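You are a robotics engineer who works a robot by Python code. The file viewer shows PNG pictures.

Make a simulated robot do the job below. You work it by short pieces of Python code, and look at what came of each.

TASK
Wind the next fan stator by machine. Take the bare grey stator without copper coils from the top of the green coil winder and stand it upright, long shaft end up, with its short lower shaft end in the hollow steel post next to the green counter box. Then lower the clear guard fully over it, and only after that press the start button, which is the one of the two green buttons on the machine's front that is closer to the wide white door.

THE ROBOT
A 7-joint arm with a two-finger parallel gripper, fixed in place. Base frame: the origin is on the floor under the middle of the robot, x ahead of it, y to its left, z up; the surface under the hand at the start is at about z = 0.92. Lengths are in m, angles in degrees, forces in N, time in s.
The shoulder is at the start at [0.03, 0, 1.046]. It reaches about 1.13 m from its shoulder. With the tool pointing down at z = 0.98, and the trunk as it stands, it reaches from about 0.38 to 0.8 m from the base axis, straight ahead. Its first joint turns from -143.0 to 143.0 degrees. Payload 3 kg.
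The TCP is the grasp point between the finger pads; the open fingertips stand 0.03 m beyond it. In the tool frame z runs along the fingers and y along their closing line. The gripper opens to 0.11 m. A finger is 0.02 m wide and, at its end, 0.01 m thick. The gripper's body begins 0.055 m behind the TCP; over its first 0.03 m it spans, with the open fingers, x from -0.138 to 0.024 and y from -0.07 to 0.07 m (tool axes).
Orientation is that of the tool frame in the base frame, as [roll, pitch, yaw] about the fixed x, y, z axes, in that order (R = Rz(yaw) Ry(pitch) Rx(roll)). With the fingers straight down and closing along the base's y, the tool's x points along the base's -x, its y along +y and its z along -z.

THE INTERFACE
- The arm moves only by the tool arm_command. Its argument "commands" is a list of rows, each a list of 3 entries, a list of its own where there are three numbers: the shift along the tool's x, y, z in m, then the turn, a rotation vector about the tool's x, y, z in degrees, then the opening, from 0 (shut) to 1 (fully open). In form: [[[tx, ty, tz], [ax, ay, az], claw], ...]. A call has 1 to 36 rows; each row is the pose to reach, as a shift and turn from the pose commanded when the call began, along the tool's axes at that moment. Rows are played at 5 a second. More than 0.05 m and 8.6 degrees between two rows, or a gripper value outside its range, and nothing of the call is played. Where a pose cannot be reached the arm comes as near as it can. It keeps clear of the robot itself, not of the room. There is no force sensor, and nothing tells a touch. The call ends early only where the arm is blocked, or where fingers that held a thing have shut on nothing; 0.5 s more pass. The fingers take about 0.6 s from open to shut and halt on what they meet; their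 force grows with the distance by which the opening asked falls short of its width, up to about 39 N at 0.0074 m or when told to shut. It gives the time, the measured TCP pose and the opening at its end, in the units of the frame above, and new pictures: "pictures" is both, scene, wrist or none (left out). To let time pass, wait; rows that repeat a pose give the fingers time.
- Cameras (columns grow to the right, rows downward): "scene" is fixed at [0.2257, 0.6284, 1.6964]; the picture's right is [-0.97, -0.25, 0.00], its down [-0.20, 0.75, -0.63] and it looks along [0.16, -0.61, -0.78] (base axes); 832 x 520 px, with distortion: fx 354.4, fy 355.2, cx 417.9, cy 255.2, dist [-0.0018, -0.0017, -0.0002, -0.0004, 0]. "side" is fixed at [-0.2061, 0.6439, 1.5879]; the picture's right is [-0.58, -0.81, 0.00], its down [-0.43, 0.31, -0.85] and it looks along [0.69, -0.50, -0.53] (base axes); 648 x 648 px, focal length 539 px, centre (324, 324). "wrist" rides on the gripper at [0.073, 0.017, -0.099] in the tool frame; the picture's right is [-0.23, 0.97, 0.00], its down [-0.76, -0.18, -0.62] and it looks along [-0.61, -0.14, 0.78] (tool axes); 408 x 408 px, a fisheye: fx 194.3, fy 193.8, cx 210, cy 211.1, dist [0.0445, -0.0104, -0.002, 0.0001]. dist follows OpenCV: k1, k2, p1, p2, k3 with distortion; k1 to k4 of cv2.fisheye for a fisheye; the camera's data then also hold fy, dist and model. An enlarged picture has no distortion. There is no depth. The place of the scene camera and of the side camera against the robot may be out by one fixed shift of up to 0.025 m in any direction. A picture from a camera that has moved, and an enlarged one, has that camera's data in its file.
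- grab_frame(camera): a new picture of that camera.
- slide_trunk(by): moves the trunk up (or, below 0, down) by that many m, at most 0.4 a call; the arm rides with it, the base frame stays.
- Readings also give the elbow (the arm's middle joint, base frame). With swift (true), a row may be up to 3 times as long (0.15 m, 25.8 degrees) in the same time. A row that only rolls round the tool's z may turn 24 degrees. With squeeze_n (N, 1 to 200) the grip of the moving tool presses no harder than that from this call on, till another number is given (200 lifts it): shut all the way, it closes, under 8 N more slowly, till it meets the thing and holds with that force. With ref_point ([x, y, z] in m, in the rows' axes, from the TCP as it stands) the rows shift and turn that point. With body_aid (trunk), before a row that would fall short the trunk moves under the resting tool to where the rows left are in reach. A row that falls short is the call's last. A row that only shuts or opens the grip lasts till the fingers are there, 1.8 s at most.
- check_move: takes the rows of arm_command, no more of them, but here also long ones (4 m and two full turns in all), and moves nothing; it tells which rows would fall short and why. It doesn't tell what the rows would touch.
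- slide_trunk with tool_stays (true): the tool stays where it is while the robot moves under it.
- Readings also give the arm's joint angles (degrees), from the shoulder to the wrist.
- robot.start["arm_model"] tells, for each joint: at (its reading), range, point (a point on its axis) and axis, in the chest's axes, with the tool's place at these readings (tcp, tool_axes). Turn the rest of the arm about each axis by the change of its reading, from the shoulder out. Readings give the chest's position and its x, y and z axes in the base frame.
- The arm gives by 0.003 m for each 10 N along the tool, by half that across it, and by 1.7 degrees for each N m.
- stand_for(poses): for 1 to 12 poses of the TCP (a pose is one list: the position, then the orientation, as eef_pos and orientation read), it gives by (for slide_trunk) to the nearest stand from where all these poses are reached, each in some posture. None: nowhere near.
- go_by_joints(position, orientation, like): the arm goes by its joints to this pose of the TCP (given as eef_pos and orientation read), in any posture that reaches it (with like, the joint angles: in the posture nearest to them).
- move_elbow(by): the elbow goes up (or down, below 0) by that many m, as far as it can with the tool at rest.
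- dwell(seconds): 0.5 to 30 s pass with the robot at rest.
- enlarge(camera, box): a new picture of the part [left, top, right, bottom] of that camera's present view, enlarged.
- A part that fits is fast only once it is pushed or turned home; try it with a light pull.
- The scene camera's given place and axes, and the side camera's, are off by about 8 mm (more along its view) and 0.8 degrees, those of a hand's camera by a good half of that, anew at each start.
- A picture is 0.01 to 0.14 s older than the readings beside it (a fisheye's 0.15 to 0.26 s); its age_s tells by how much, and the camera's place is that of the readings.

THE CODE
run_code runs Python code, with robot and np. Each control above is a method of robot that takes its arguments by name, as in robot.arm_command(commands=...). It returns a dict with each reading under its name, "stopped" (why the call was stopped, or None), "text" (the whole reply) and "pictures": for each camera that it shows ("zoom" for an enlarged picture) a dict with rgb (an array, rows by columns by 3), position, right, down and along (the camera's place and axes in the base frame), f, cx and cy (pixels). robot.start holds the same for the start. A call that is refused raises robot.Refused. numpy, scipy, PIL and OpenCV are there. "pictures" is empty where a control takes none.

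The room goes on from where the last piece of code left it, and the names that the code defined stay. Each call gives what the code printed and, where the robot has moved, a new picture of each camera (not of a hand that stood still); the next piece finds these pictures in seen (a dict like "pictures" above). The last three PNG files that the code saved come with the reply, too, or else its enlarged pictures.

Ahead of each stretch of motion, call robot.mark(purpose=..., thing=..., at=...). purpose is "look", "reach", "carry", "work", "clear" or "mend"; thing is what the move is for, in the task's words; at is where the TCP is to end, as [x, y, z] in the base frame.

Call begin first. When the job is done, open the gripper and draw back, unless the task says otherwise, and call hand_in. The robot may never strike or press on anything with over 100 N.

Request:
begin()

```text
The code runs in /workdir/runs/start0.
t: 0.0
eef_pos: [0.408, 0.0295, 1.3901]
orientation: [180.0, 0.1, 180.0]
grip_width: 0.1099
joint angles: [0.6, 0.3, -3.0, 19.5, 6.1, 33.6, 0.7]
elbow: [0.1677, 0.0272, 1.6459]
trunk travel left (down, up): [-0.424, 0.066]
chest position: [0.0002, 0.0001, 1.1299]
chest axes: [[1.0, 0.0, -0.0003], [0.0, 1.0, 0.0], [0.0003, 0.0, 1.0]]
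at 0 s; pictures: scene, wrist, side
```

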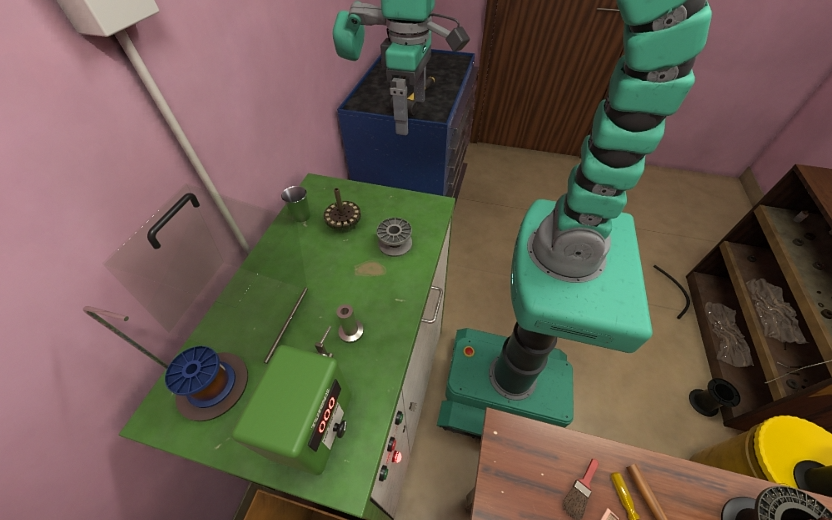

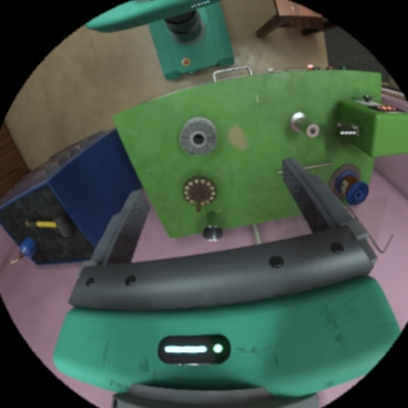

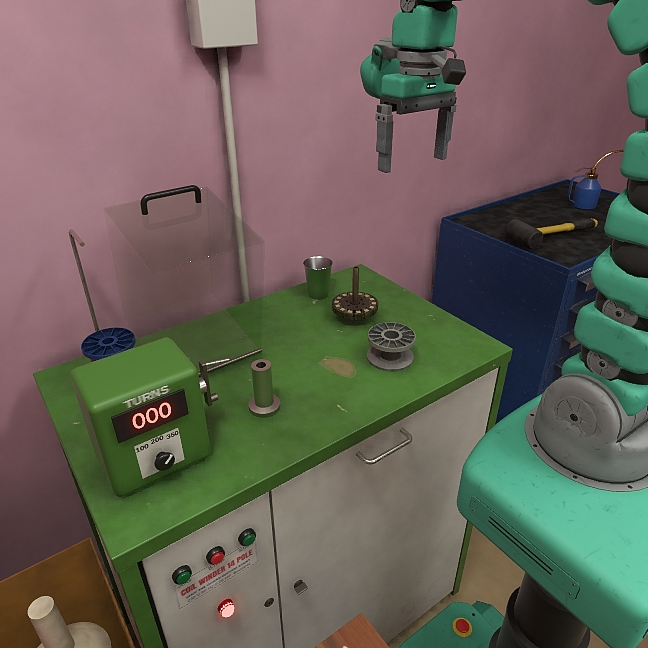

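```python
from PIL import Image
import json
print(robot.start.keys())
print(robot.start['arm_model'])
def save(p,n):
    Image.fromarray(p['rgb']).save(n)
r=robot.enlarge(camera='side',box=[290,240,440,390]); z1=r['pictures']['zoom']; save(z1,'a.png'); print({k:v for k,v in z1.items() if k!='rgb'}, z1['rgb'].shape)
r=robot.enlarge(camera='scene',box=[270,160,430,280]); z2=r['pictures']['zoom']; save(z2,'b.png'); print({k:v for k,v in z2.items() if k!='rgb'}, z2['rgb'].shape)
r=robot.enlarge(camera='wrist',box=[150,100,280,250]); z3=r['pictures']['zoom']; save(z3,'c.png'); print({k:v for k,v in z3.items() if k!='rgb'}, z3['rgb'].shape)
for k,p in robot.start['pictures'].items(): print(k,{a:b for a,b in p.items() if a!='rgb'})
```

```text
dict_keys(['stopped', 'text', 't', 'eef_pos', 'orientation', 'grip_width', 'joint angles', 'elbow', 'trunk travel left (down, up)', 'chest position', 'chest axes', 'pictures', 'arm_model'])
{'at': [0.61, 0.32, -2.99, 19.5, 6.09, 33.65, 0.65], 'range': [[-141.0, 141.0], [-24.0, 37.0], [-36.0, 36.0], [-17.0, 37.0], [-164.0, 164.0], [-39.0, 39.0], [-172.0, 172.0]], 'point': [[0.0297, 0.0, -0.0835], [0.0308, 0.0, 0.1454], [0.0332, 0.0037, 0.2893], [0.168, 0.0266, 0.5191], [0.2387, 0.0274, 0.5328], [0.407, 0.0293, 0.4572], [0.407, 0.0293, 0.3972]], 'axis': [[0.0003, 0.0, -1.0], [0.032, 2.9998, 0.0], [1.9996, -0.0214, -0.0332], [0.0356, 3.9781, -0.4168], [0.9817, 0.0112, 0.1903], [-0.0341, 2.9998, -0.0003], [0.0003, -0.0001, -1.0]], 'slides': [False, False, False, False, False, False, False], 'tcp': [0.407, 0.0293, 0.2622], 'tool_axes': [[-1.0, 0.0, -0.0003], [0.0, 1.0, -0.0001], [0.0003, -0.0001, -1.0]]}
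{'position': array([-0.2061,  0.6439,  1.5879]), 'right': array([-0.5846, -0.8113,  0.    ]), 'down': array([-0.4267,  0.3075, -0.8505]), 'along': array([ 0.6901, -0.4972, -0.5259]), 'f': 2327.3, 'cx': 146.9, 'cy': 362.9, 'age_s': 0.081} (648, 648, 3)
{'position': array([0.2257, 0.6284, 1.6964]), 'right': array([-0.967 , -0.2548,  0.    ]), 'down': array([-0.1982,  0.7522, -0.6284]), 'along': array([ 0.1601, -0.6077, -0.7779]), 'f': 1534.7, 'cx': 709.9, 'cy': 411.1, 'age_s': 0.113} (518, 832, 3)
{'position': array([0.3342, 0.0477, 1.4872]), 'right': array([ 2.277e-01,  9.737e-01, -8.000e-04]), 'down': array([ 0.7616, -0.1776,  0.6233]), 'along': array([ 0.6067, -0.1425, -0.7821]), 'f': 465.8, 'cx': 188.9, 'cy': 309.4, 'age_s': 0.24} (408, 408, 3)
scene {'position': array([0.2257, 0.6284, 1.6964]), 'right': array([-0.967 , -0.2548,  0.    ]), 'down': array([-0.1982,  0.7522, -0.6284]), 'along': array([ 0.1601, -0.6077, -0.7779]), 'f': 354.4, 'cx': 417.9, 'cy': 255.2, 'fy': 355.2, 'dist': array([-0.0018, -0.0017, -0.0002, -0.0004,  0.    ]), 'model': 'radial', 'age_s': 0.113}
wrist {'position': array([0.3342, 0.0477, 1.4872]), 'right': array([ 2.277e-01,  9.737e-01, -8.000e-04]), 'down': array([ 0.7616, -0.1776,  0.6233]), 'along': array([ 0.6067, -0.1425, -0.7821]), 'f': 194.3, 'cx': 210.0, 'cy': 211.1, 'fy': 193.8, 'dist': array([ 0.0445, -0.0104, -0.002 ,  0.0001]), 'model': 'fisheye', 'age_s': 0.24}
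side {'position': array([-0.2061,  0.6439,  1.5879]), 'right': array([-0.5846, -0.8113,  0.    ]), 'down': array([-0.4267,  0.3075, -0.8505]), 'along': array([ 0.6901, -0.4972, -0.5259]), 'f': 538.7, 'cx': 324.0, 'cy': 324.0, 'age_s': 0.081}
at 0 s; pictures: a.png, b.png, c.png
```

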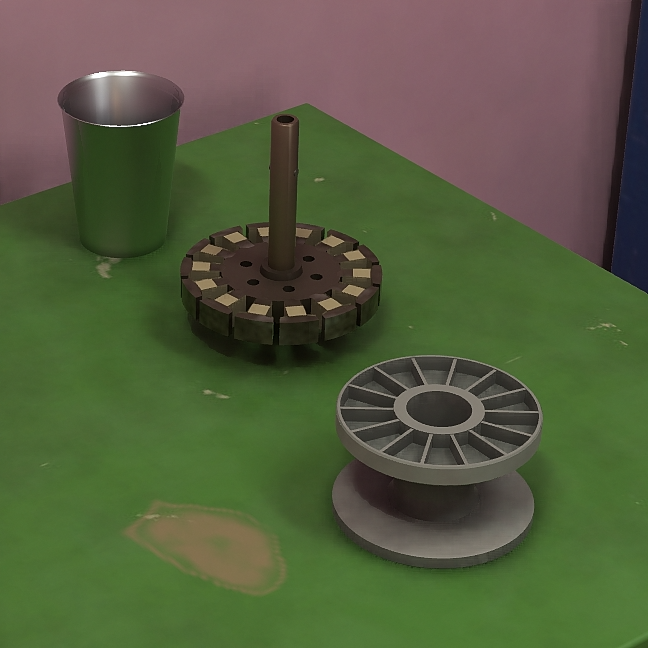

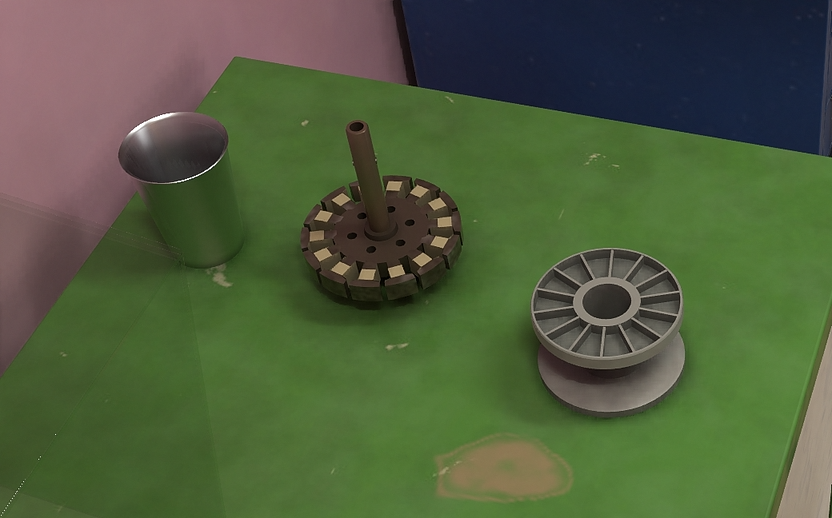

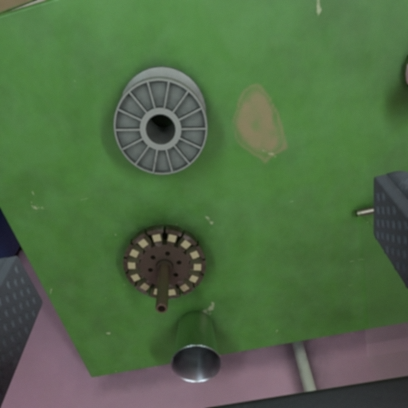

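```python
Z={}
def zoom(cam,box,name):
    r=robot.enlarge(camera=cam,box=box); z=r['pictures']['zoom']; save(z,name+'.png'); Z[name]=z; return z
Z['a']=z1;Z['b']=z2;Z['c']=z3
zoom('side',[70,165,330,425],'g1')
zoom('scene',[80,160,400,380],'g2')
zoom('side',[140,490,320,648],'g3')
```

```text
at 0 s; pictures: g1.png, g2.png, g3.png
```

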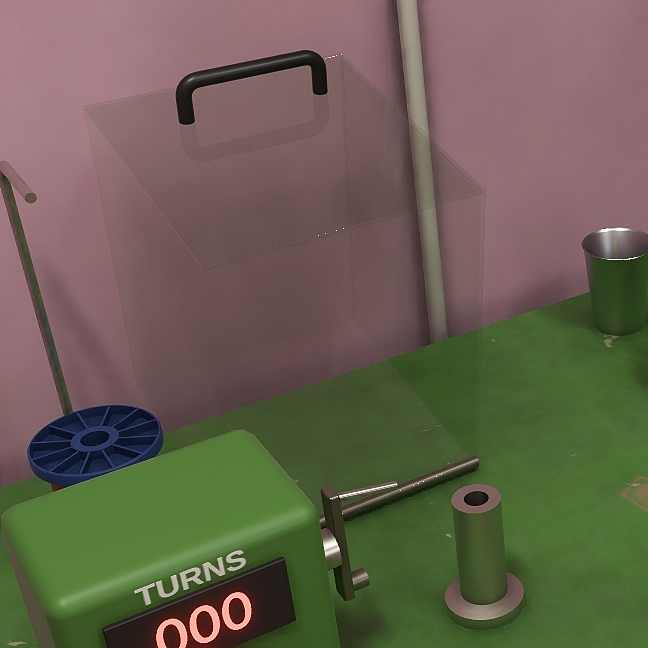

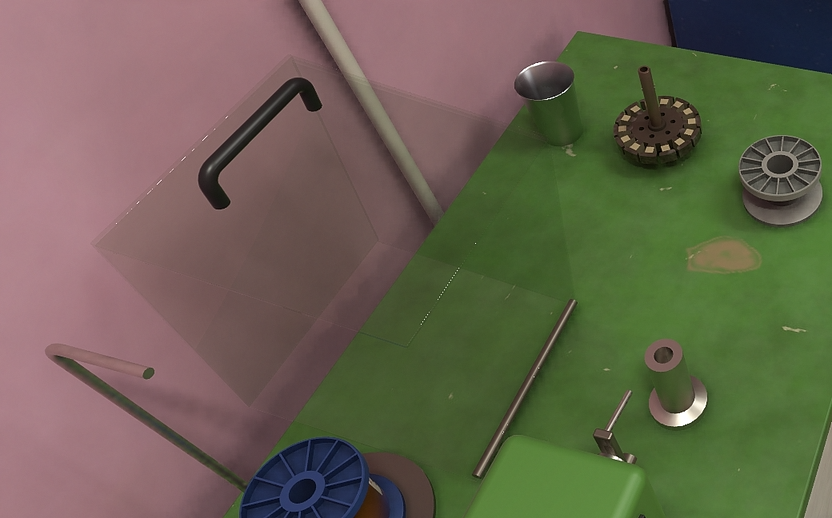

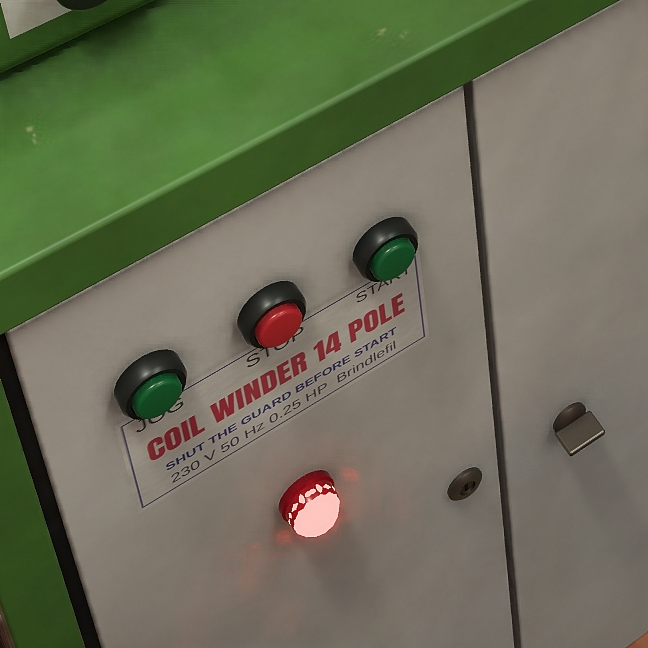

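```python
import cv2
from scipy.spatial.transform import Rotation as Rot
np.set_printoptions(precision=4,suppress=True,linewidth=160)
def camR(p): return np.stack([p['right'],p['down'],p['along']],1)
def ncoord(p,uv):
    u,v=uv
    m=p.get('model')
    K=np.array([[p['f'],0,p['cx']],[0,p.get('fy',p['f']),p['cy']],[0,0,1.]])
    if m=='fisheye':
        x=cv2.fisheye.undistortPoints(np.array([[[u,v]]],float),K,np.array(p['dist'],float))[0,0]
    elif m=='radial':
        x=cv2.undistortPoints(np.array([[[u,v]]],float),K,np.array(p['dist'],float))[0,0]
    else: x=np.array([(u-p['cx'])/p['f'],(v-p['cy'])/p.get('fy',p['f'])])
    return np.array([x[0],x[1],1.])
def ray(p,uv):
    d=camR(p)@ncoord(p,uv); return np.array(p['position'],float),d/np.linalg.norm(d)
def tri(*obs):
    A=np.zeros((3,3));b=np.zeros(3);rs=[ray(p,uv) for p,uv in obs]
    for o,d in rs:
        M=np.eye(3)-np.outer(d,d);A+=M;b+=M@o
    X=np.linalg.solve(A,b)
    return X,np.array([np.linalg.norm(np.cross(X-o,d)) for o,d in rs])
def onz(p,uv,z):
    o,d=ray(p,uv); return o+d*(z-o[2])/d[2]
S=robot.start['pictures']
print('shaft top',tri((Z['a'],(285,119)),(Z['b'],(357,127)),(Z['c'],(161.5,308))))
print('shaft top',tri((Z['a'],(285,119)),(Z['b'],(357,127))))
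print('spool top',tri((Z['a'],(439,408)),(Z['b'],(607,301)),(Z['c'],(160.5,129))))
print('cup top',tri((Z['a'],(121,98)),(Z['b'],(174,148)),(Z['c'],(196,363))))
print('table corner',tri((Z['a'],(306,103)),(Z['b'],(236,57)),(Z['c'],(92,376))))
print('post top',tri((Z['g1'],(476,498)),(Z['g2'],(664,355)),(S['wrist'],(313,130.5))))
print('hinge end',tri((Z['g1'],(478,463)),(Z['g2'],(574,301)),(Z['c'],(356,213))))
print('handle foot1',tri((Z['g1'],(187,121)),(Z['g2'],(221,203))))
print('handle foot2',tri((Z['g1'],(320,92)),(Z['g2'],(314,106))))
zoom('scene',[360,395,440,495],'btn_sc')
zoom('wrist',[270,90,380,200],'post_w')
zoom('scene',[340,20,480,150],'grip_sc')
```

```text
shaft top (array([ 0.6498, -0.0594,  1.0505]), array([0.0044, 0.0142, 0.0111]))
shaft top (array([ 0.6269, -0.0374,  1.0651]), array([0.0064, 0.0064]))
spool top (array([ 0.4733, -0.0165,  0.9763]), array([0.0058, 0.0135, 0.0094]))
cup top (array([ 0.7821, -0.0464,  1.0156]), array([0.0048, 0.0147, 0.0112]))
table corner (array([ 0.8533, -0.2423,  0.9309]), array([0.0055, 0.0162, 0.0128]))
post top (array([0.4909, 0.2826, 1.017 ]), array([0.0047, 0.0111, 0.0079]))
hinge end (array([0.6489, 0.1972, 0.9262]), array([0.0046, 0.0125, 0.0105]))
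handle foot1 (array([0.7525, 0.3609, 1.2399]), array([0.004, 0.004]))
handle foot2 (array([0.7525, 0.2557, 1.2401]), array([0.0044, 0.0044]))
at 0 s; pictures: btn_sc.png, post_w.png, grip_sc.png
```

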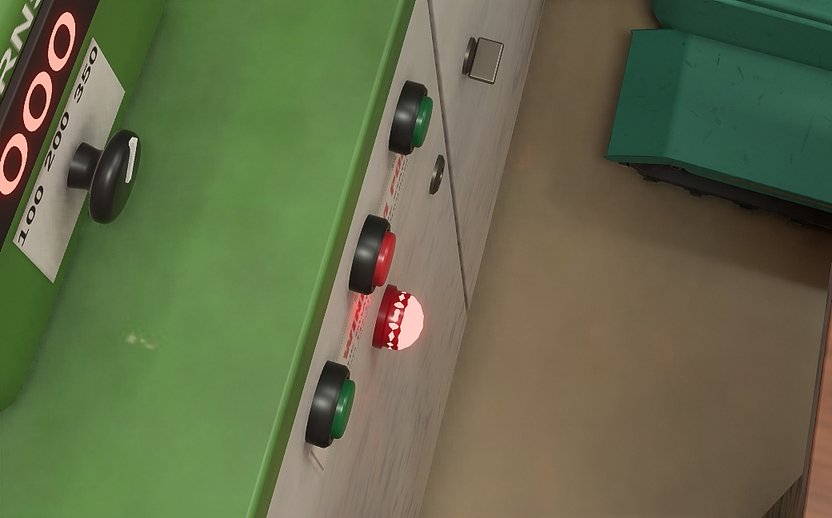

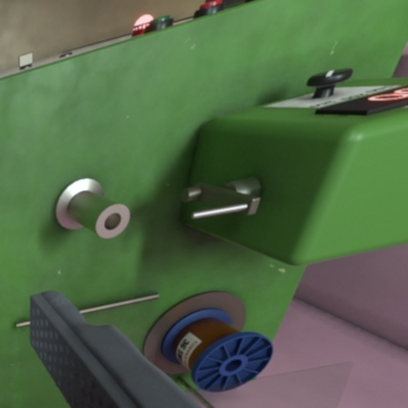

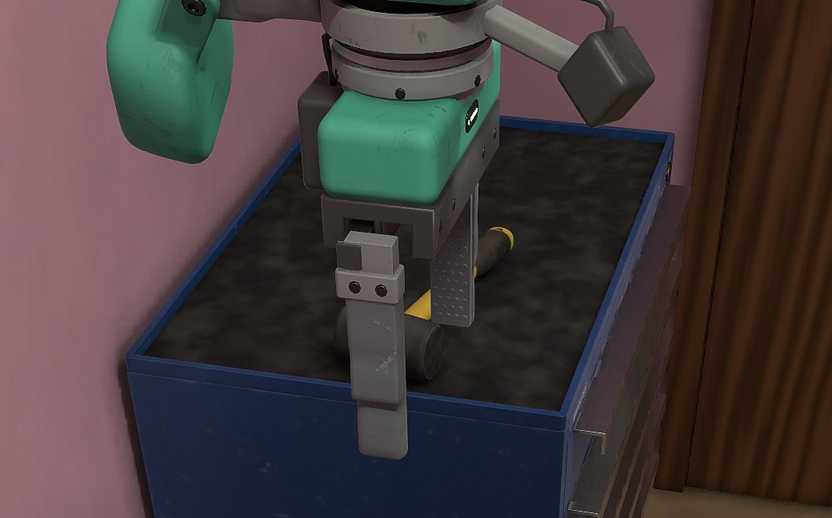

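```python
zoom('side',[360,70,470,180],'grip_sd')
zoom('side',[180,320,290,430],'post_sd')
zoom('scene',[245,280,385,368],'post_sc')
```

```text
at 0 s; pictures: grip_sd.png, post_sd.png, post_sc.png
```

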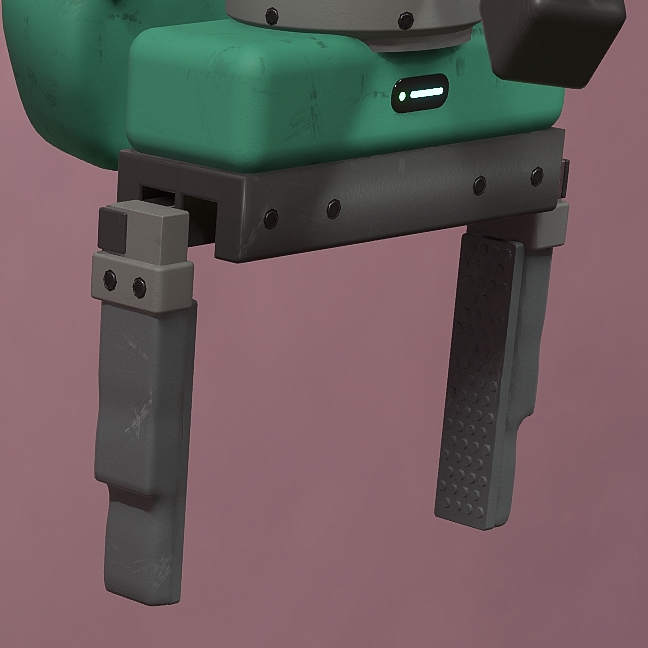

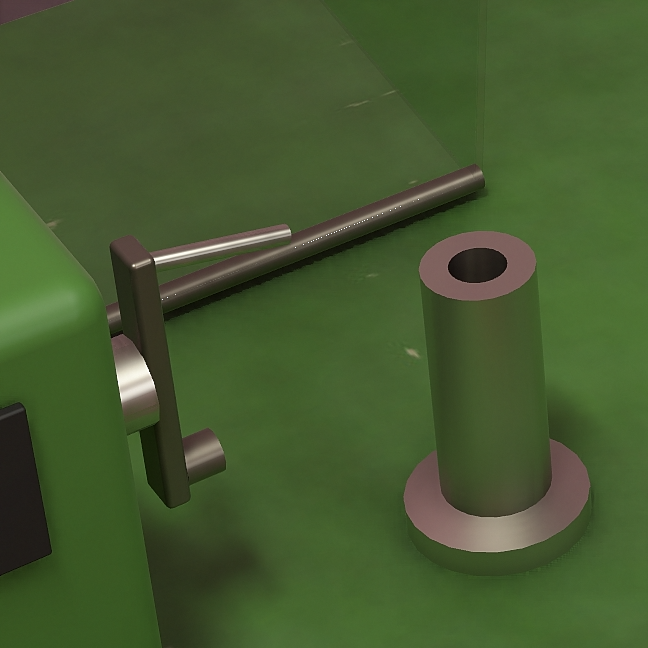

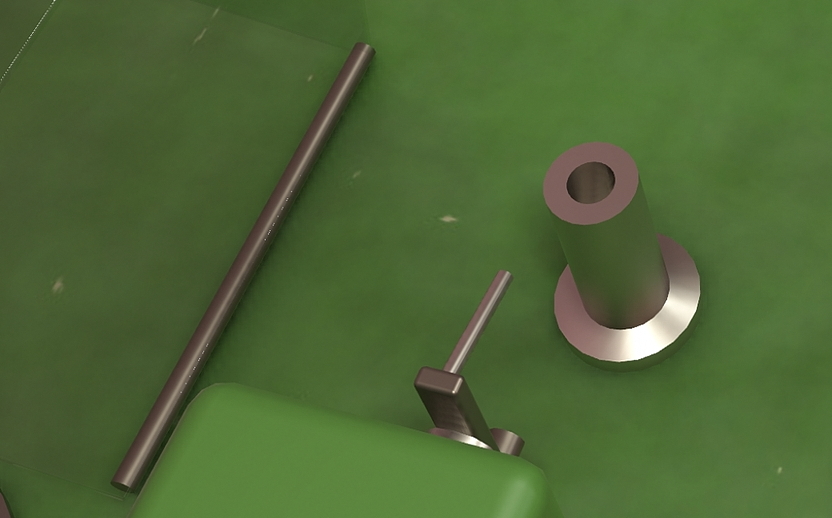

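```python
zoom('side',[300,240,408,348],'st_sd')
zoom('scene',[275,165,414,252],'st_sc')
zoom('wrist',[165,160,235,230],'st_w')
```

```text
at 0 s; pictures: st_sd.png, st_sc.png, st_w.png
```

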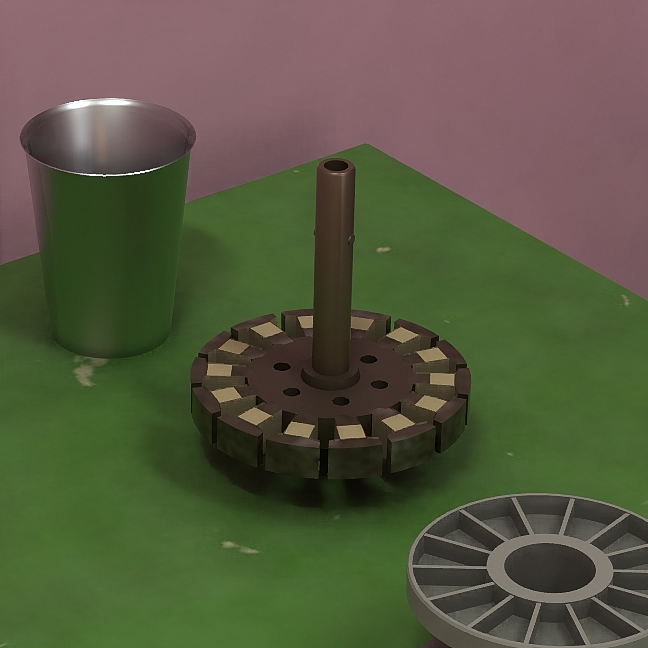

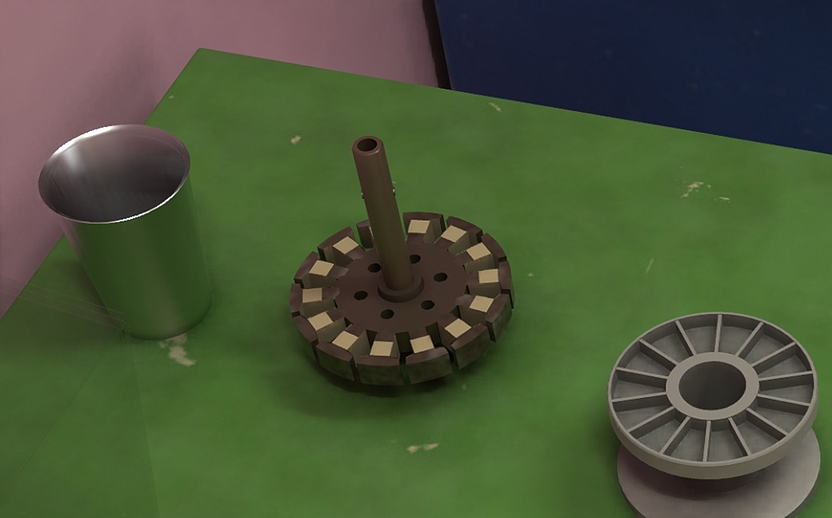

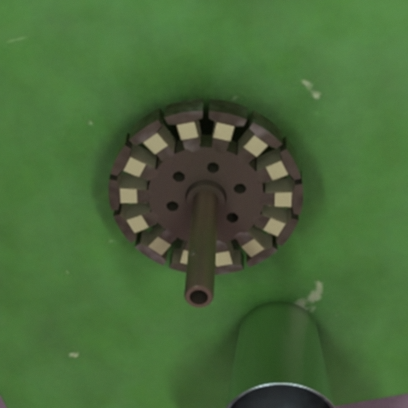

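```python
zoom('side',[310,290,530,510],'fr_sd')
zoom('scene',[300,180,540,335],'fr_sc')
zoom('wrist',[100,40,280,220],'fr_w')
```

```text
at 0 s; pictures: fr_sd.png, fr_sc.png, fr_w.png
```

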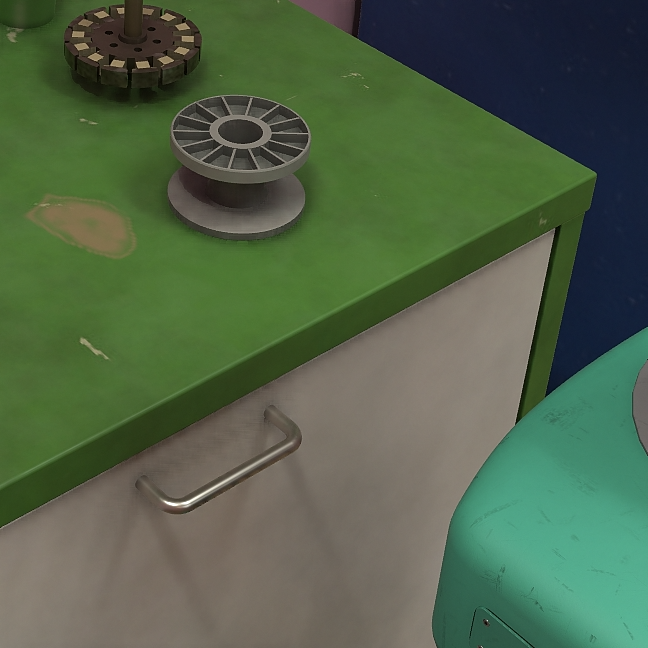

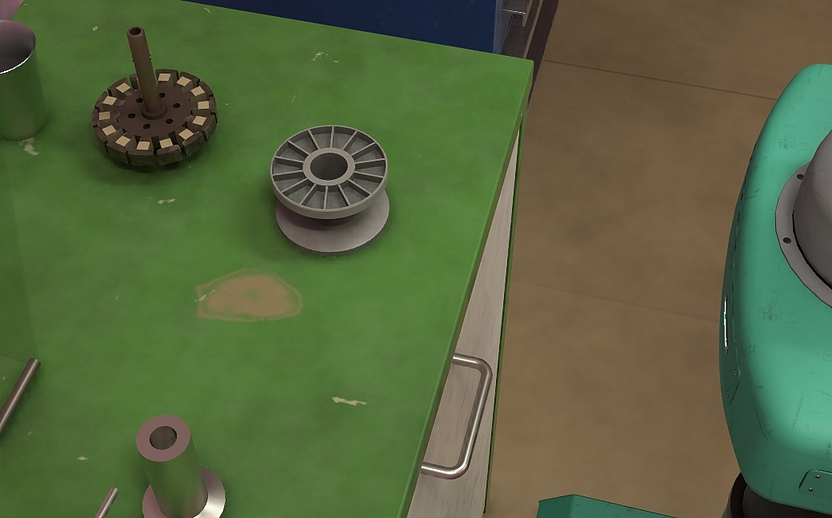

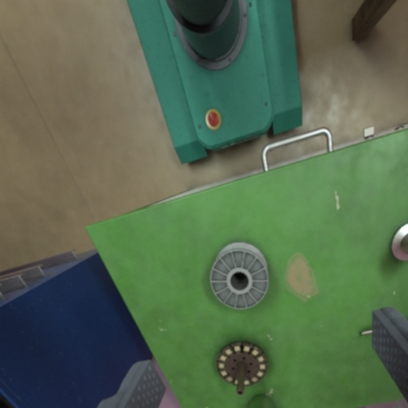

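```python
def zoom2(cam,box,name,s=2):
    r=robot.enlarge(camera=cam,box=box); z=dict(r['pictures']['zoom'])
    z['rgb']=cv2.resize(z['rgb'],None,fx=s,fy=s,interpolation=cv2.INTER_CUBIC)
    z['f']*=s; z['cx']*=s; z['cy']*=s
    save(z,name+'.png'); Z[name]=z; return z
zoom2('wrist',[270,105,340,175],'post_w2')
zoom2('wrist',[100,170,180,250],'fl_w')
zoom2('wrist',[170,40,280,150],'es_w')
for n in ['post_w2','fl_w','es_w','st_sd','post_sd']: print(n,{k:v for k,v in Z[n].items() if k!='rgb'})
```

```text
post_w2 {'position': array([0.3342, 0.0477, 1.4872]), 'right': array([ 0.2277,  0.9737, -0.0008]), 'down': array([ 0.7616, -0.1776,  0.6233]), 'along': array([ 0.6067, -0.1425, -0.7821]), 'f': 1491.6, 'cx': -479.2, 'cy': 1082.0, 'age_s': 0.24}
fl_w {'position': array([0.3342, 0.0477, 1.4872]), 'right': array([ 0.2277,  0.9737, -0.0008]), 'down': array([ 0.7616, -0.1776,  0.6233]), 'along': array([ 0.6067, -0.1425, -0.7821]), 'f': 1702.6, 'cx': 1080.6, 'cy': 418.6, 'age_s': 0.24}
es_w {'position': array([0.3342, 0.0477, 1.4872]), 'right': array([ 0.2277,  0.9737, -0.0008]), 'down': array([ 0.7616, -0.1776,  0.6233]), 'along': array([ 0.6067, -0.1425, -0.7821]), 'f': 899.8, 'cx': 305.6, 'cy': 1108.0, 'age_s': 0.24}
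st_sd {'position': array([-0.2061,  0.6439,  1.5879]), 'right': array([-0.5846, -0.8113,  0.    ]), 'down': array([-0.4267,  0.3075, -0.8505]), 'along': array([ 0.6901, -0.4972, -0.5259]), 'f': 3232.3, 'cx': 144.0, 'cy': 504.0, 'age_s': 0.081}
post_sd {'position': array([-0.2061,  0.6439,  1.5879]), 'right': array([-0.5846, -0.8113,  0.    ]), 'down': array([-0.4267,  0.3075, -0.8505]), 'along': array([ 0.6901, -0.4972, -0.5259]), 'f': 3173.6, 'cx': 848.3, 'cy': 23.6, 'age_s': 0.081}
at 0 s; pictures: post_w2.png, fl_w.png, es_w.png
```

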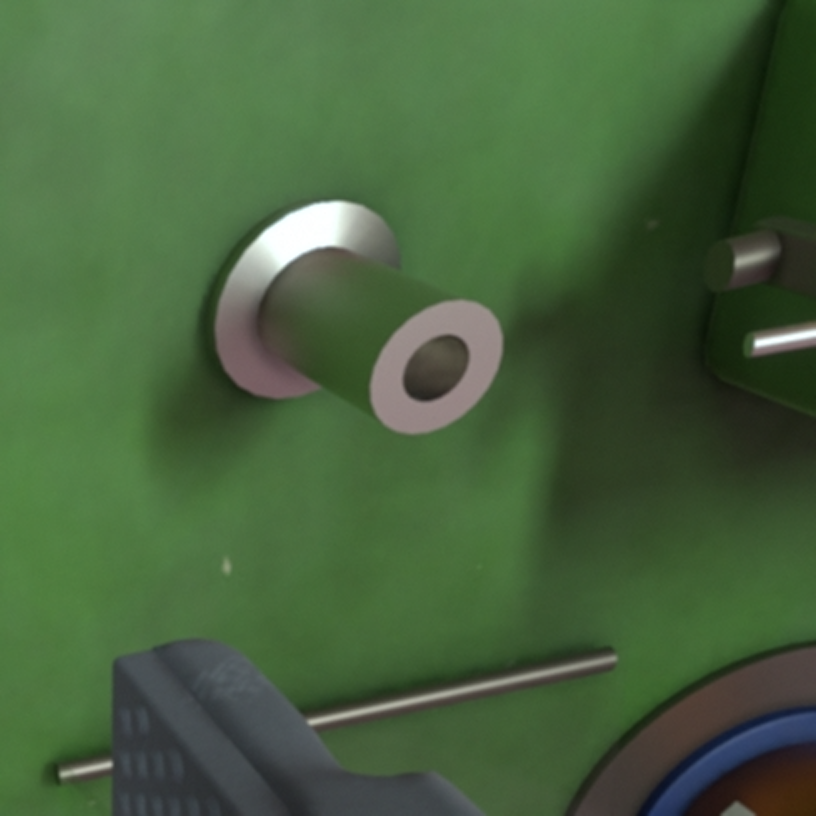

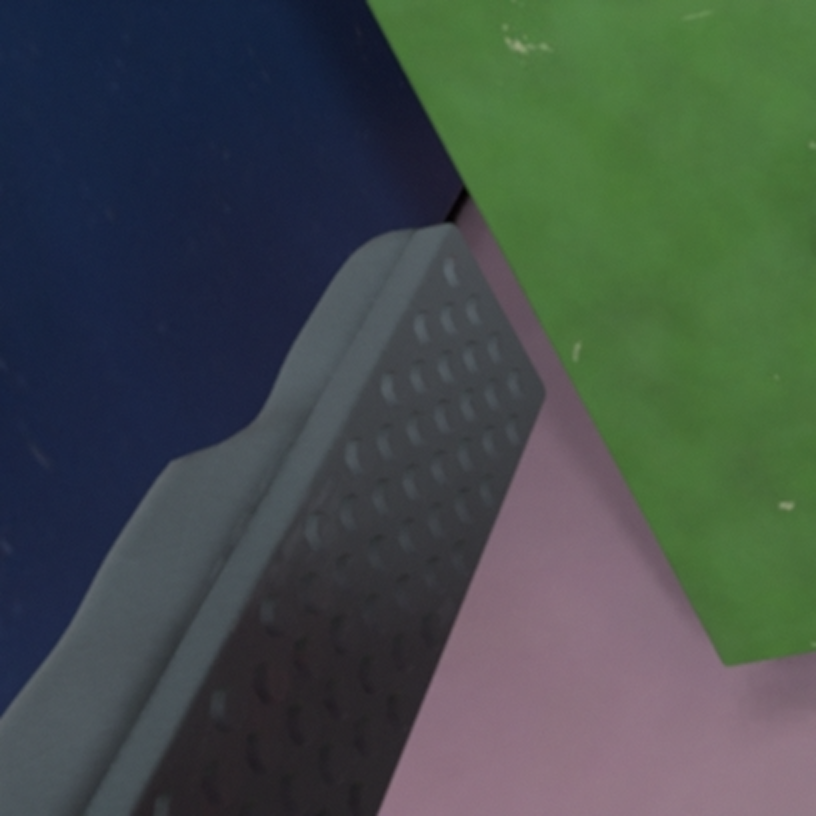

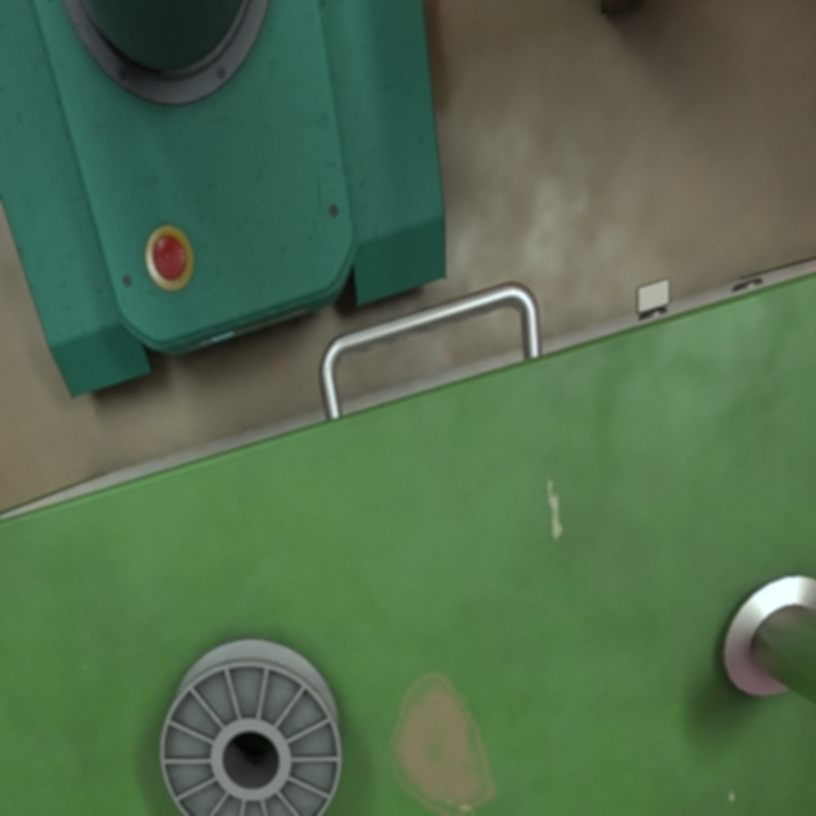

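```python
im=cv2.resize(S['wrist']['rgb'][200:408,40:400],None,fx=3,fy=3,interpolation=cv2.INTER_CUBIC); Image.fromarray(im).save('w_rail.png')
zoom('scene',[420,320,520,382],'es_sc')
zoom('side',[410,548,510,648],'es_sd')
```

```text
at 0 s; pictures: w_rail.png, es_sc.png, es_sd.png
```

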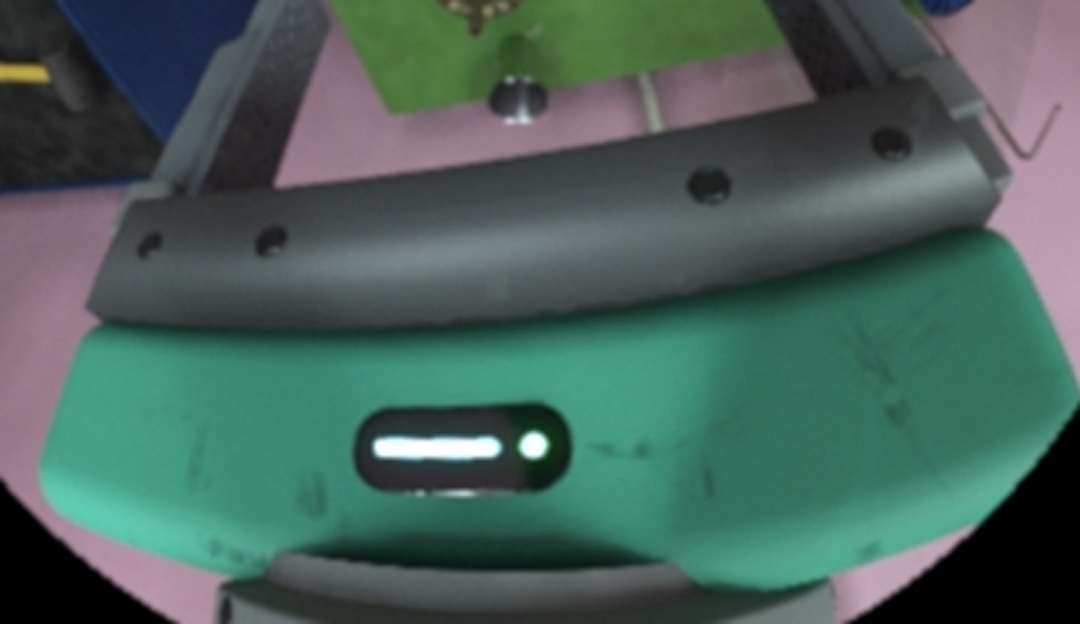

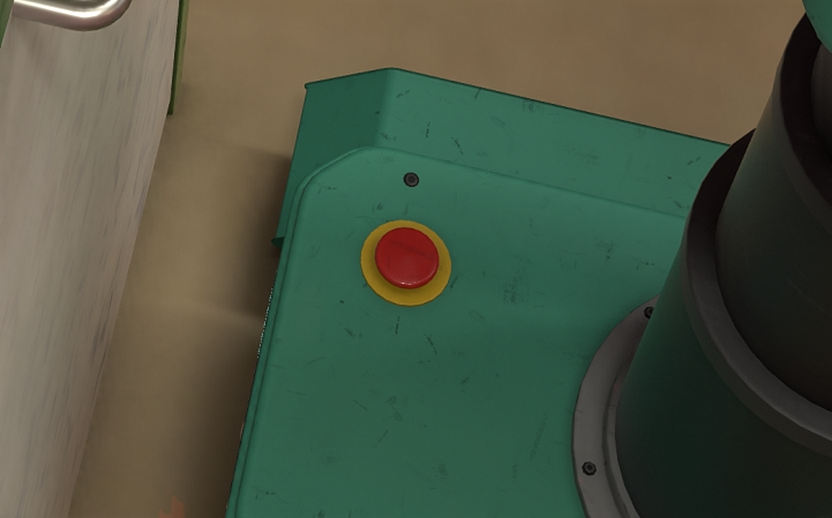

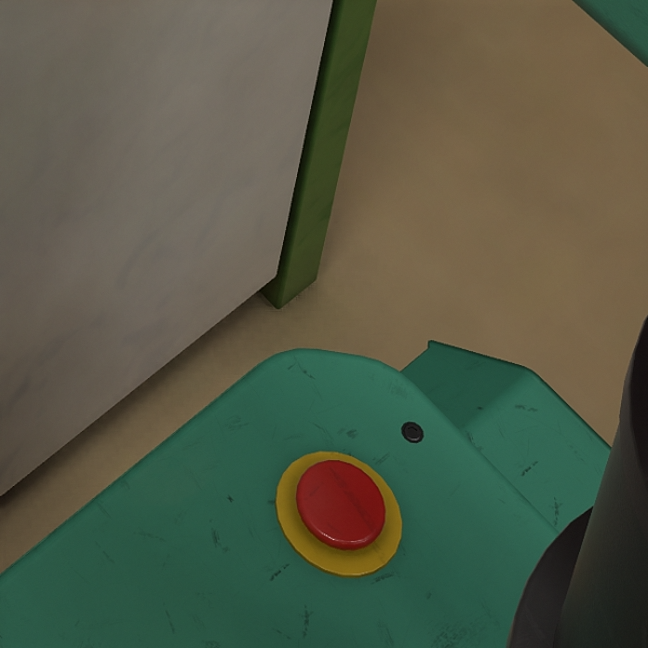

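```python
from scipy.optimize import least_squares
def poseof(r): return np.array(r['eef_pos'],float), Rot.from_euler('xyz',r['orientation'],degrees=True).as_matrix()
P0=poseof(robot.start)
def camname(p):
    if np.allclose(p['position'],S['scene']['position'],atol=1e-3): return 'scene'
    if np.allclose(p['position'],S['side']['position'],atol=1e-3): return 'side'
    return 'wrist'
OBS=[]
def ob(pt,pic,uv,sig=1.5,pose=None):
    p=Z[pic] if isinstance(pic,str) else pic
    n=ncoord(p,uv); nn=np.linalg.norm(n)
    s=sig/p['f']
    c=camname(p)
    s=np.hypot(s,0.0002 if c!='wrist' else 0.0007)
    U,_,Vt=np.linalg.svd(camR(p))
    OBS.append(dict(pt=pt,cam=c,o=np.array(p['position'],float),R=U@Vt,d=n/nn,s=s,pose=pose,pic=pic if isinstance(pic,str) else c))
def many(pt,*l,sig=1.5,pose=None):
    for pic,uv in l: ob(pt,pic,uv,sig,pose)
many('shaft',('st_sd',(336,165.5)),('st_sc',(367.5,145)),('st_w',(199,296)),sig=1)
many('spool',('st_sd',(550,568)),('st_sc',(712.5,385.5)),('es_w',(251,759)),sig=1)
many('cup',('st_sd',(108.5,136)),('st_sc',(115,173)),('c',(196,363)),sig=2)
many('T_far',('st_sd',(367,143)),('st_sc',(199,47)),('fl_w',(727,666)),sig=3)
many('T_m1',('st_sd',(383,249.5)),('st_sc',(295.5,140)),('fl_w',(786,506)))
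many('T_m2',('st_sd',(626,300)),('st_sc',(495,107)),('fl_w',(577,350)),sig=2)
many('T_m3',('st_sc',(694,187)),('fl_w',(515,46)),sig=3)
many('T_m4',('post_sd',(412,352.5)),('post_sc',(448.5,218.5)),('post_w2',(226.5,566)))
many('post',('post_sd',(477.5,265)),('post_sc',(590.5,182.5)),('post_w2',(436.5,367.5)),sig=1)
many('fly',('post_sd',(289,232)),('post_sc',(506,274)),('post_w2',(750,345)),sig=2.5)
many('hingeR',('post_sd',(480,176)),('post_sc',(366,48)),('post_w2',(59,773)),sig=2.5)
many('hingeL',('post_sc',(122,485)),('post_w2',(613,658)),sig=2.5)
many('esscrew',('es_sc',(411,179.5)),('es_sd',(412,432.5)),('es_w',(126.5,281)),sig=1.2)
many('T_fr',('fr_sd',(596,174)),('fr_sc',(533,60)),('fr_w',(87,227)),sig=2.5)
many('latch',('g3',(580,432)),('btn_sc',(487,60)),('es_w',(653,295)),sig=2)
many('start',('g3',(393,260)),('btn_sc',(425,121)),sig=2)
many('stop',('g3',(279,327)),('btn_sc',(387,259)),sig=2)
many('jog',('g3',(157,397)),('btn_sc',(345,409)),sig=2)
many('hub',('st_sd',(331,371)),('st_sc',(400,285)),('st_w',(205.5,200)),sig=3)
many('hf1',('g1',(187,121)),('g2',(222,203)),sig=2)
many('hf2',('g1',(320,92)),('g2',(314,106)),sig=2)
many('gA',('g1',(83,106)),('g2',(93,244)),sig=2)
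many('gB',('g1',(342,54)),('g2',(292,56)),sig=2)
many('gC',('g1',(204,269)),('g2',(408,346)),sig=2)
W=S['wrist']; wr=lambda u,v:(40+u/3,200+v/3)
for n,a,b,c in [('s1',(271,218),(441,227),(891,143)),('s2',(334,209),(453,205),(710,186)),('s3',(479,185),(484,153),(271,241)),('s4',(537,176),(494,135),(150,244)),('led',(402,96.5),(469,123),(533.5,444.5))]:
    ob(n,'grip_sd',a,1.5,P0); ob(n,'grip_sc',b,1.5,P0); ob(n,W,wr(*c),1,P0)
many('fa',('grip_sd',(435,516)),('grip_sc',(432,323)),('fl_w',(546,392)),sig=2.5,pose=P0)
many('fb',('grip_sd',(484,530)),('grip_sc',(470,327)),('fl_w',(455,222)),sig=2.5,pose=P0)
many('fc',('grip_sd',(181,601)),('post_w2',(113,659)),sig=3,pose=P0)
CAMS=['scene','side','wrist']
def solve(verbose=True,extra=None):
    global CAL,PT
    names=sorted({o['pt'] for o in OBS}); idx={n:i for i,n in enumerate(names)}
    x0=np.zeros(18+3*len(names)+1); x0[-1]=0.92
    for n in names:
        A=np.zeros((3,3));b=np.zeros(3)
        for o in OBS:
            if o['pt']==n:
                oo,d=o['o'],o['R']@o['d']
                if o['pose'] is not None: oo=o['pose'][1].T@(oo-o['pose'][0]); d=o['pose'][1].T@d
                M=np.eye(3)-np.outer(d,d);A+=M;b+=M@oo
        x0[18+3*idx[n]:21+3*idx[n]]=np.linalg.solve(A,b)
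    def res(x,det=False):
        r=[];C={c:(x[6*i:6*i+3],Rot.from_rotvec(x[6*i+3:6*i+6]).as_matrix()) for i,c in enumerate(CAMS)}
        P={n:x[18+3*i:21+3*i] for n,i in idx.items()}; D=[]
        for o in OBS:
            X=P[o['pt']]
            if o['pose'] is not None: X=o['pose'][0]+o['pose'][1]@X
            t,Rc=C[o['cam']]
            v=Rc.T@(o['R'].T@(X-o['o'])-t); v=v/np.linalg.norm(v)
            e=(v-o['d'])/o['s']; r+=list(e); D.append((o['pt'],o['pic'],round(float(np.linalg.norm(e)),1)))
        for i,c in enumerate(CAMS):
            r+=list(x[6*i:6*i+3]/(0.015 if c!='wrist' else 0.004)); r+=list(x[6*i+3:6*i+6]/np.radians(0.7 if c!='wrist' else 0.4))
        for n in names:
            if n.startswith('T_m'): r.append((P[n][2]-x[-1])/0.0003)
            elif n.startswith('T_'): r.append((P[n][2]-x[-1]+0.001)/0.001)
        r.append((x[-1]-0.92)/0.004)
        for n,v in [('fa',(-0.01,-0.055,0.03)),('fb',(0.01,-0.055,0.03)),('fc',(0.01,0.055,0.03))]: r+=list((P[n]-v)/0.0008)
        for a,b in [('s1','s4'),('s2','s3')]: r+=list((P[a]-P[b]*[1,-1,1])/0.0003)
        if extra: r+=extra(P)
        if det: return C,P,D
        return np.array(r)
    s=least_squares(res,x0,loss='soft_l1',f_scale=2,x_scale=0.01)
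    CAL,PT,D=res(s.x,True)
    sd=np.sqrt(np.diag(np.linalg.pinv(s.jac.T@s.jac)))
    if verbose:
        print('cost',s.cost,'table z',s.x[-1])
        for i,c in enumerate(CAMS): print(c,s.x[6*i:6*i+3],np.degrees(s.x[6*i+3:6*i+6]))
        for n in names: print(n,PT[n],sd[18+3*idx[n]:21+3*idx[n]])
        print([d for d in D if d[2]>2])
solve()
```

```text
cost 6.351285530286147 table z 0.9219884562454844
scene [-0.0061 -0.0124 -0.0048] [ 0.3008 -0.4537  0.0833]
side [ 0.0071 -0.0124 -0.0025] [-0.4331 -0.5495  0.1235]
wrist [-0.0019  0.0007  0.0002] [ 0.1737 -0.1344  0.292 ]
T_far [ 0.8781 -0.2594  0.9211] [0.0053 0.0042 0.0031]
T_fr [ 0.349  -0.2602  0.921 ] [0.0028 0.0041 0.0031]
T_m1 [ 0.7871 -0.1962  0.922 ] [0.0042 0.0034 0.003 ]
T_m2 [ 0.6871 -0.2513  0.922 ] [0.0036 0.0034 0.003 ]
T_m3 [ 0.5555 -0.2164  0.922 ] [0.0029 0.003  0.003 ]
T_m4 [0.5895 0.2605 0.922 ] [0.0029 0.0025 0.0029]
cup [ 0.7978 -0.0545  1.0142] [0.0043 0.0033 0.0033]
esscrew [ 0.2029 -0.1098  0.2431] [0.0054 0.0042 0.0085]
fa [-0.0097 -0.0555  0.0302] [0.0006 0.0005 0.0006]
fb [ 0.0097 -0.0552  0.0299] [0.0006 0.0005 0.0006]
fc [0.01   0.0551 0.03  ] [0.0006 0.0005 0.0006]
fly [0.4986 0.3387 1.0598] [0.0024 0.0026 0.0023]
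gA [0.8367 0.4104 1.2462] [0.0077 0.004  0.0044]
gB [0.8364 0.1971 1.2454] [0.0077 0.0047 0.0043]
gC [0.6058 0.4085 1.2018] [0.0043 0.0033 0.0034]
hf1 [0.7877 0.3489 1.2355] [0.0068 0.0039 0.0041]
hf2 [0.7894 0.2391 1.2349] [0.0069 0.0042 0.0041]
hingeL [0.6572 0.4043 0.932 ] [0.0036 0.0034 0.0037]
hingeR [0.6576 0.1945 0.9308] [0.0033 0.0025 0.0033]
hub [ 0.6617 -0.0664  0.9606] [0.0036 0.0029 0.0035]
jog [0.3366 0.5277 0.8101] [0.0036 0.0039 0.0047]
latch [0.3377 0.3136 0.5804] [0.0042 0.0034 0.0059]
led [ 0.0246  0.0064 -0.0869] [0.0011 0.0005 0.0009]
post [0.499  0.2786 1.0215] [0.0023 0.0023 0.0024]
s1 [ 0.0233  0.0454 -0.0632] [0.0008 0.0005 0.0009]
s2 [ 0.0232  0.025  -0.0632] [0.0008 0.0004 0.0009]
s3 [ 0.0232 -0.025  -0.0633] [0.0009 0.0004 0.0009]
s4 [ 0.0233 -0.0454 -0.0632] [0.0008 0.0005 0.0008]
shaft [ 0.6606 -0.0656  1.0519] [0.0027 0.0021 0.0023]
spool [ 0.4796 -0.0195  0.9822] [0.0022 0.0017 0.0026]
start [0.3366 0.4105 0.811 ] [0.0034 0.0033 0.0047]
stop [0.3365 0.4691 0.8101] [0.0035 0.0036 0.0047]
[]
at 0 s; pictures: none, as the robot has not moved
```

```python
def fix(p):
    t,Rc=CAL[camname(p)]; U,_,Vt=np.linalg.svd(camR(p)); R=U@Vt
    q=dict(p); q['position']=np.array(p['position'])+R@t; R2=R@Rc
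    q['right'],q['down'],q['along']=R2[:,0],R2[:,1],R2[:,2]; return q
def F(n): return fix(Z[n]) if isinstance(n,str) else fix(n)
def proj(p,X):
    v=camR(p).T@(np.array(X)-p['position']); m=p.get('model')
    K=np.array([[p['f'],0,p['cx']],[0,p.get('fy',p['f']),p['cy']],[0,0,1.]])
    if m=='fisheye': return cv2.fisheye.projectPoints(v.reshape(1,1,3),np.zeros(3),np.zeros(3),K,np.array(p['dist'],float))[0][0,0]
    if m=='radial': return cv2.projectPoints(v.reshape(1,1,3),np.zeros(3),np.zeros(3),K,np.array(p['dist'],float))[0][0,0]
    return (K@(v/v[2]))[:2]
def circ(p,pts,z):
    Q=np.array([onz(p,u,z)[:2] for u in pts]); A=np.c_[2*Q,np.ones(len(Q))]; s=np.linalg.lstsq(A,(Q**2).sum(1),rcond=None)[0]
    return s[:2],np.sqrt(s[2]+s[0]**2+s[1]**2)
print('hole',circ(F('post_sd'),[(448,266),(507,264),(477,247.5),(478,283)],1.0215))
print('post',circ(F('post_sd'),[(419,267),(536,264),(477,231),(478,300.5)],1.0215))
print('shaft w',np.linalg.norm(onz(F('st_sd'),(317,172),1.049)-onz(F('st_sd'),(355.5,172),1.049)))
print('disc hole',tri((F('st_sd'),(291.5,392)),(F('st_sc'),(387,314))))
print('disc hole',tri((F('st_sd'),(340.5,401)),(F('st_sc'),(427.5,305))))
print('disc',circ(F('st_sd'),[(191,375),(471,378),(328,447)],0.955))
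for z in [0.955,0.945,0.94,0.935]: print(z,proj(F('st_sd'),[0.661-0.055*0.774,-0.066+0.055*0.633,z]))
print('bar ends',tri((F('g1'),(192,81)),(F('g2'),(211,170))),tri((F('g1'),(308,58)),(F('g2'),(294,87))))
for z in (0.7,0.75,0.8): print('wood corner',onz(F(S['scene']),(486,408),z))
print('wood corner',tri((F(S['scene']),(486,408)),(F(S['side']),(361,614))))
print('box corner',tri((F('g1'),(243,433)),(F('g2'),(516,439))))
def Rtool(yaw,tilt=0):
    # yaw: heading of tool x; tilt: fingers swing toward base +x
    return Rot.from_euler('y',-tilt,degrees=True).as_matrix()@Rot.from_euler('xyz',[180,0,yaw],degrees=True).as_matrix()
def eul(R): return Rot.from_matrix(R).as_euler('xyz',degrees=True)
CMD=[P0[0].copy(),P0[1].copy()]
def rows_of(poses,base=None):
    p0,R0=base or CMD
    return [[[float(v) for v in R0.T@(np.array(p)-p0)],[float(v) for v in np.degrees(Rot.from_matrix(R0.T@R).as_rotvec())],float(g)] for p,R,g in poses]
R90=Rtool(90)
seq=[([0.661,-0.066,1.12],R90,.5),([0.661,-0.066,1.02],R90,.5),([0.661,-0.066,1.15],R90,.5),([0.499,0.15,1.16],R90,.5),([0.499,0.279,1.15],R90,.5),([0.499,0.279,1.10],R90,.5),([0.499,0.279,1.3],R90,.5),([0.78,0.295,1.35],R90,.5),([0.78,0.295,1.28],R90,.5),([0.657,0.295,1.30],R90,.5),([0.48,0.295,1.26],Rtool(90,15),.5),([0.344,0.295,1.12],Rtool(90,25),.5),([0.3,0.3,1.19],Rtool(90,25),.5),([0.27,0.41,1.0],Rtool(90,45),.5),([0.29,0.41,0.83],Rtool(90,50),.5),([0.32,0.41,0.83],Rtool(90,50),.5)]
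print(robot.check_move(commands=rows_of(seq))['text'])
zoom('side',[340,0,500,180],'ext_sd'); zoom('scene',[310,0,490,112],'ext_sc')
```

```text
hole (array([0.499 , 0.2785]), np.float64(0.009078171301575242))
post (array([0.4989, 0.2785]), np.float64(0.017879906668692155))
shaft w 0.014702876980002277
disc hole (array([ 0.6603, -0.0459,  0.959 ]), array([0.0002, 0.0002]))
disc hole (array([ 0.6428, -0.0566,  0.9594]), array([0.0001, 0.0001]))
disc (array([ 0.6671, -0.0709]), np.float64(0.05586934471969117))
0.955 [327.7566 456.4192]
0.945 [327.1505 478.6082]
0.94 [326.8495 489.6317]
0.935 [326.5497 500.6082]
bar ends (array([0.7812, 0.3419, 1.2669]), array([0.0004, 0.0004])) (array([0.7832, 0.2482, 1.2657]), array([0.0004, 0.0004]))
wood corner [0.1357 0.2998 0.7   ]
wood corner [0.1406 0.3159 0.75  ]
wood corner [0.1454 0.3319 0.8   ]
wood corner (array([0.1432, 0.3244, 0.7778]), array([0.0003, 0.0003]))
box corner (array([0.5465, 0.4206, 1.1087]), array([0.0005, 0.0005]))
would fall short: row 8, 9, 10, 15, 16 (row 8: joint 6 at its end (1 is at the shoulder); short by 0.181 m and 0.0 degrees; another posture of the arm reaches the last pose; with body_aid the robot looks for a place from which the rows are in reach)
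at 0 s; pictures: scene, wrist, side, ext_sd.png, ext_sc.png
```

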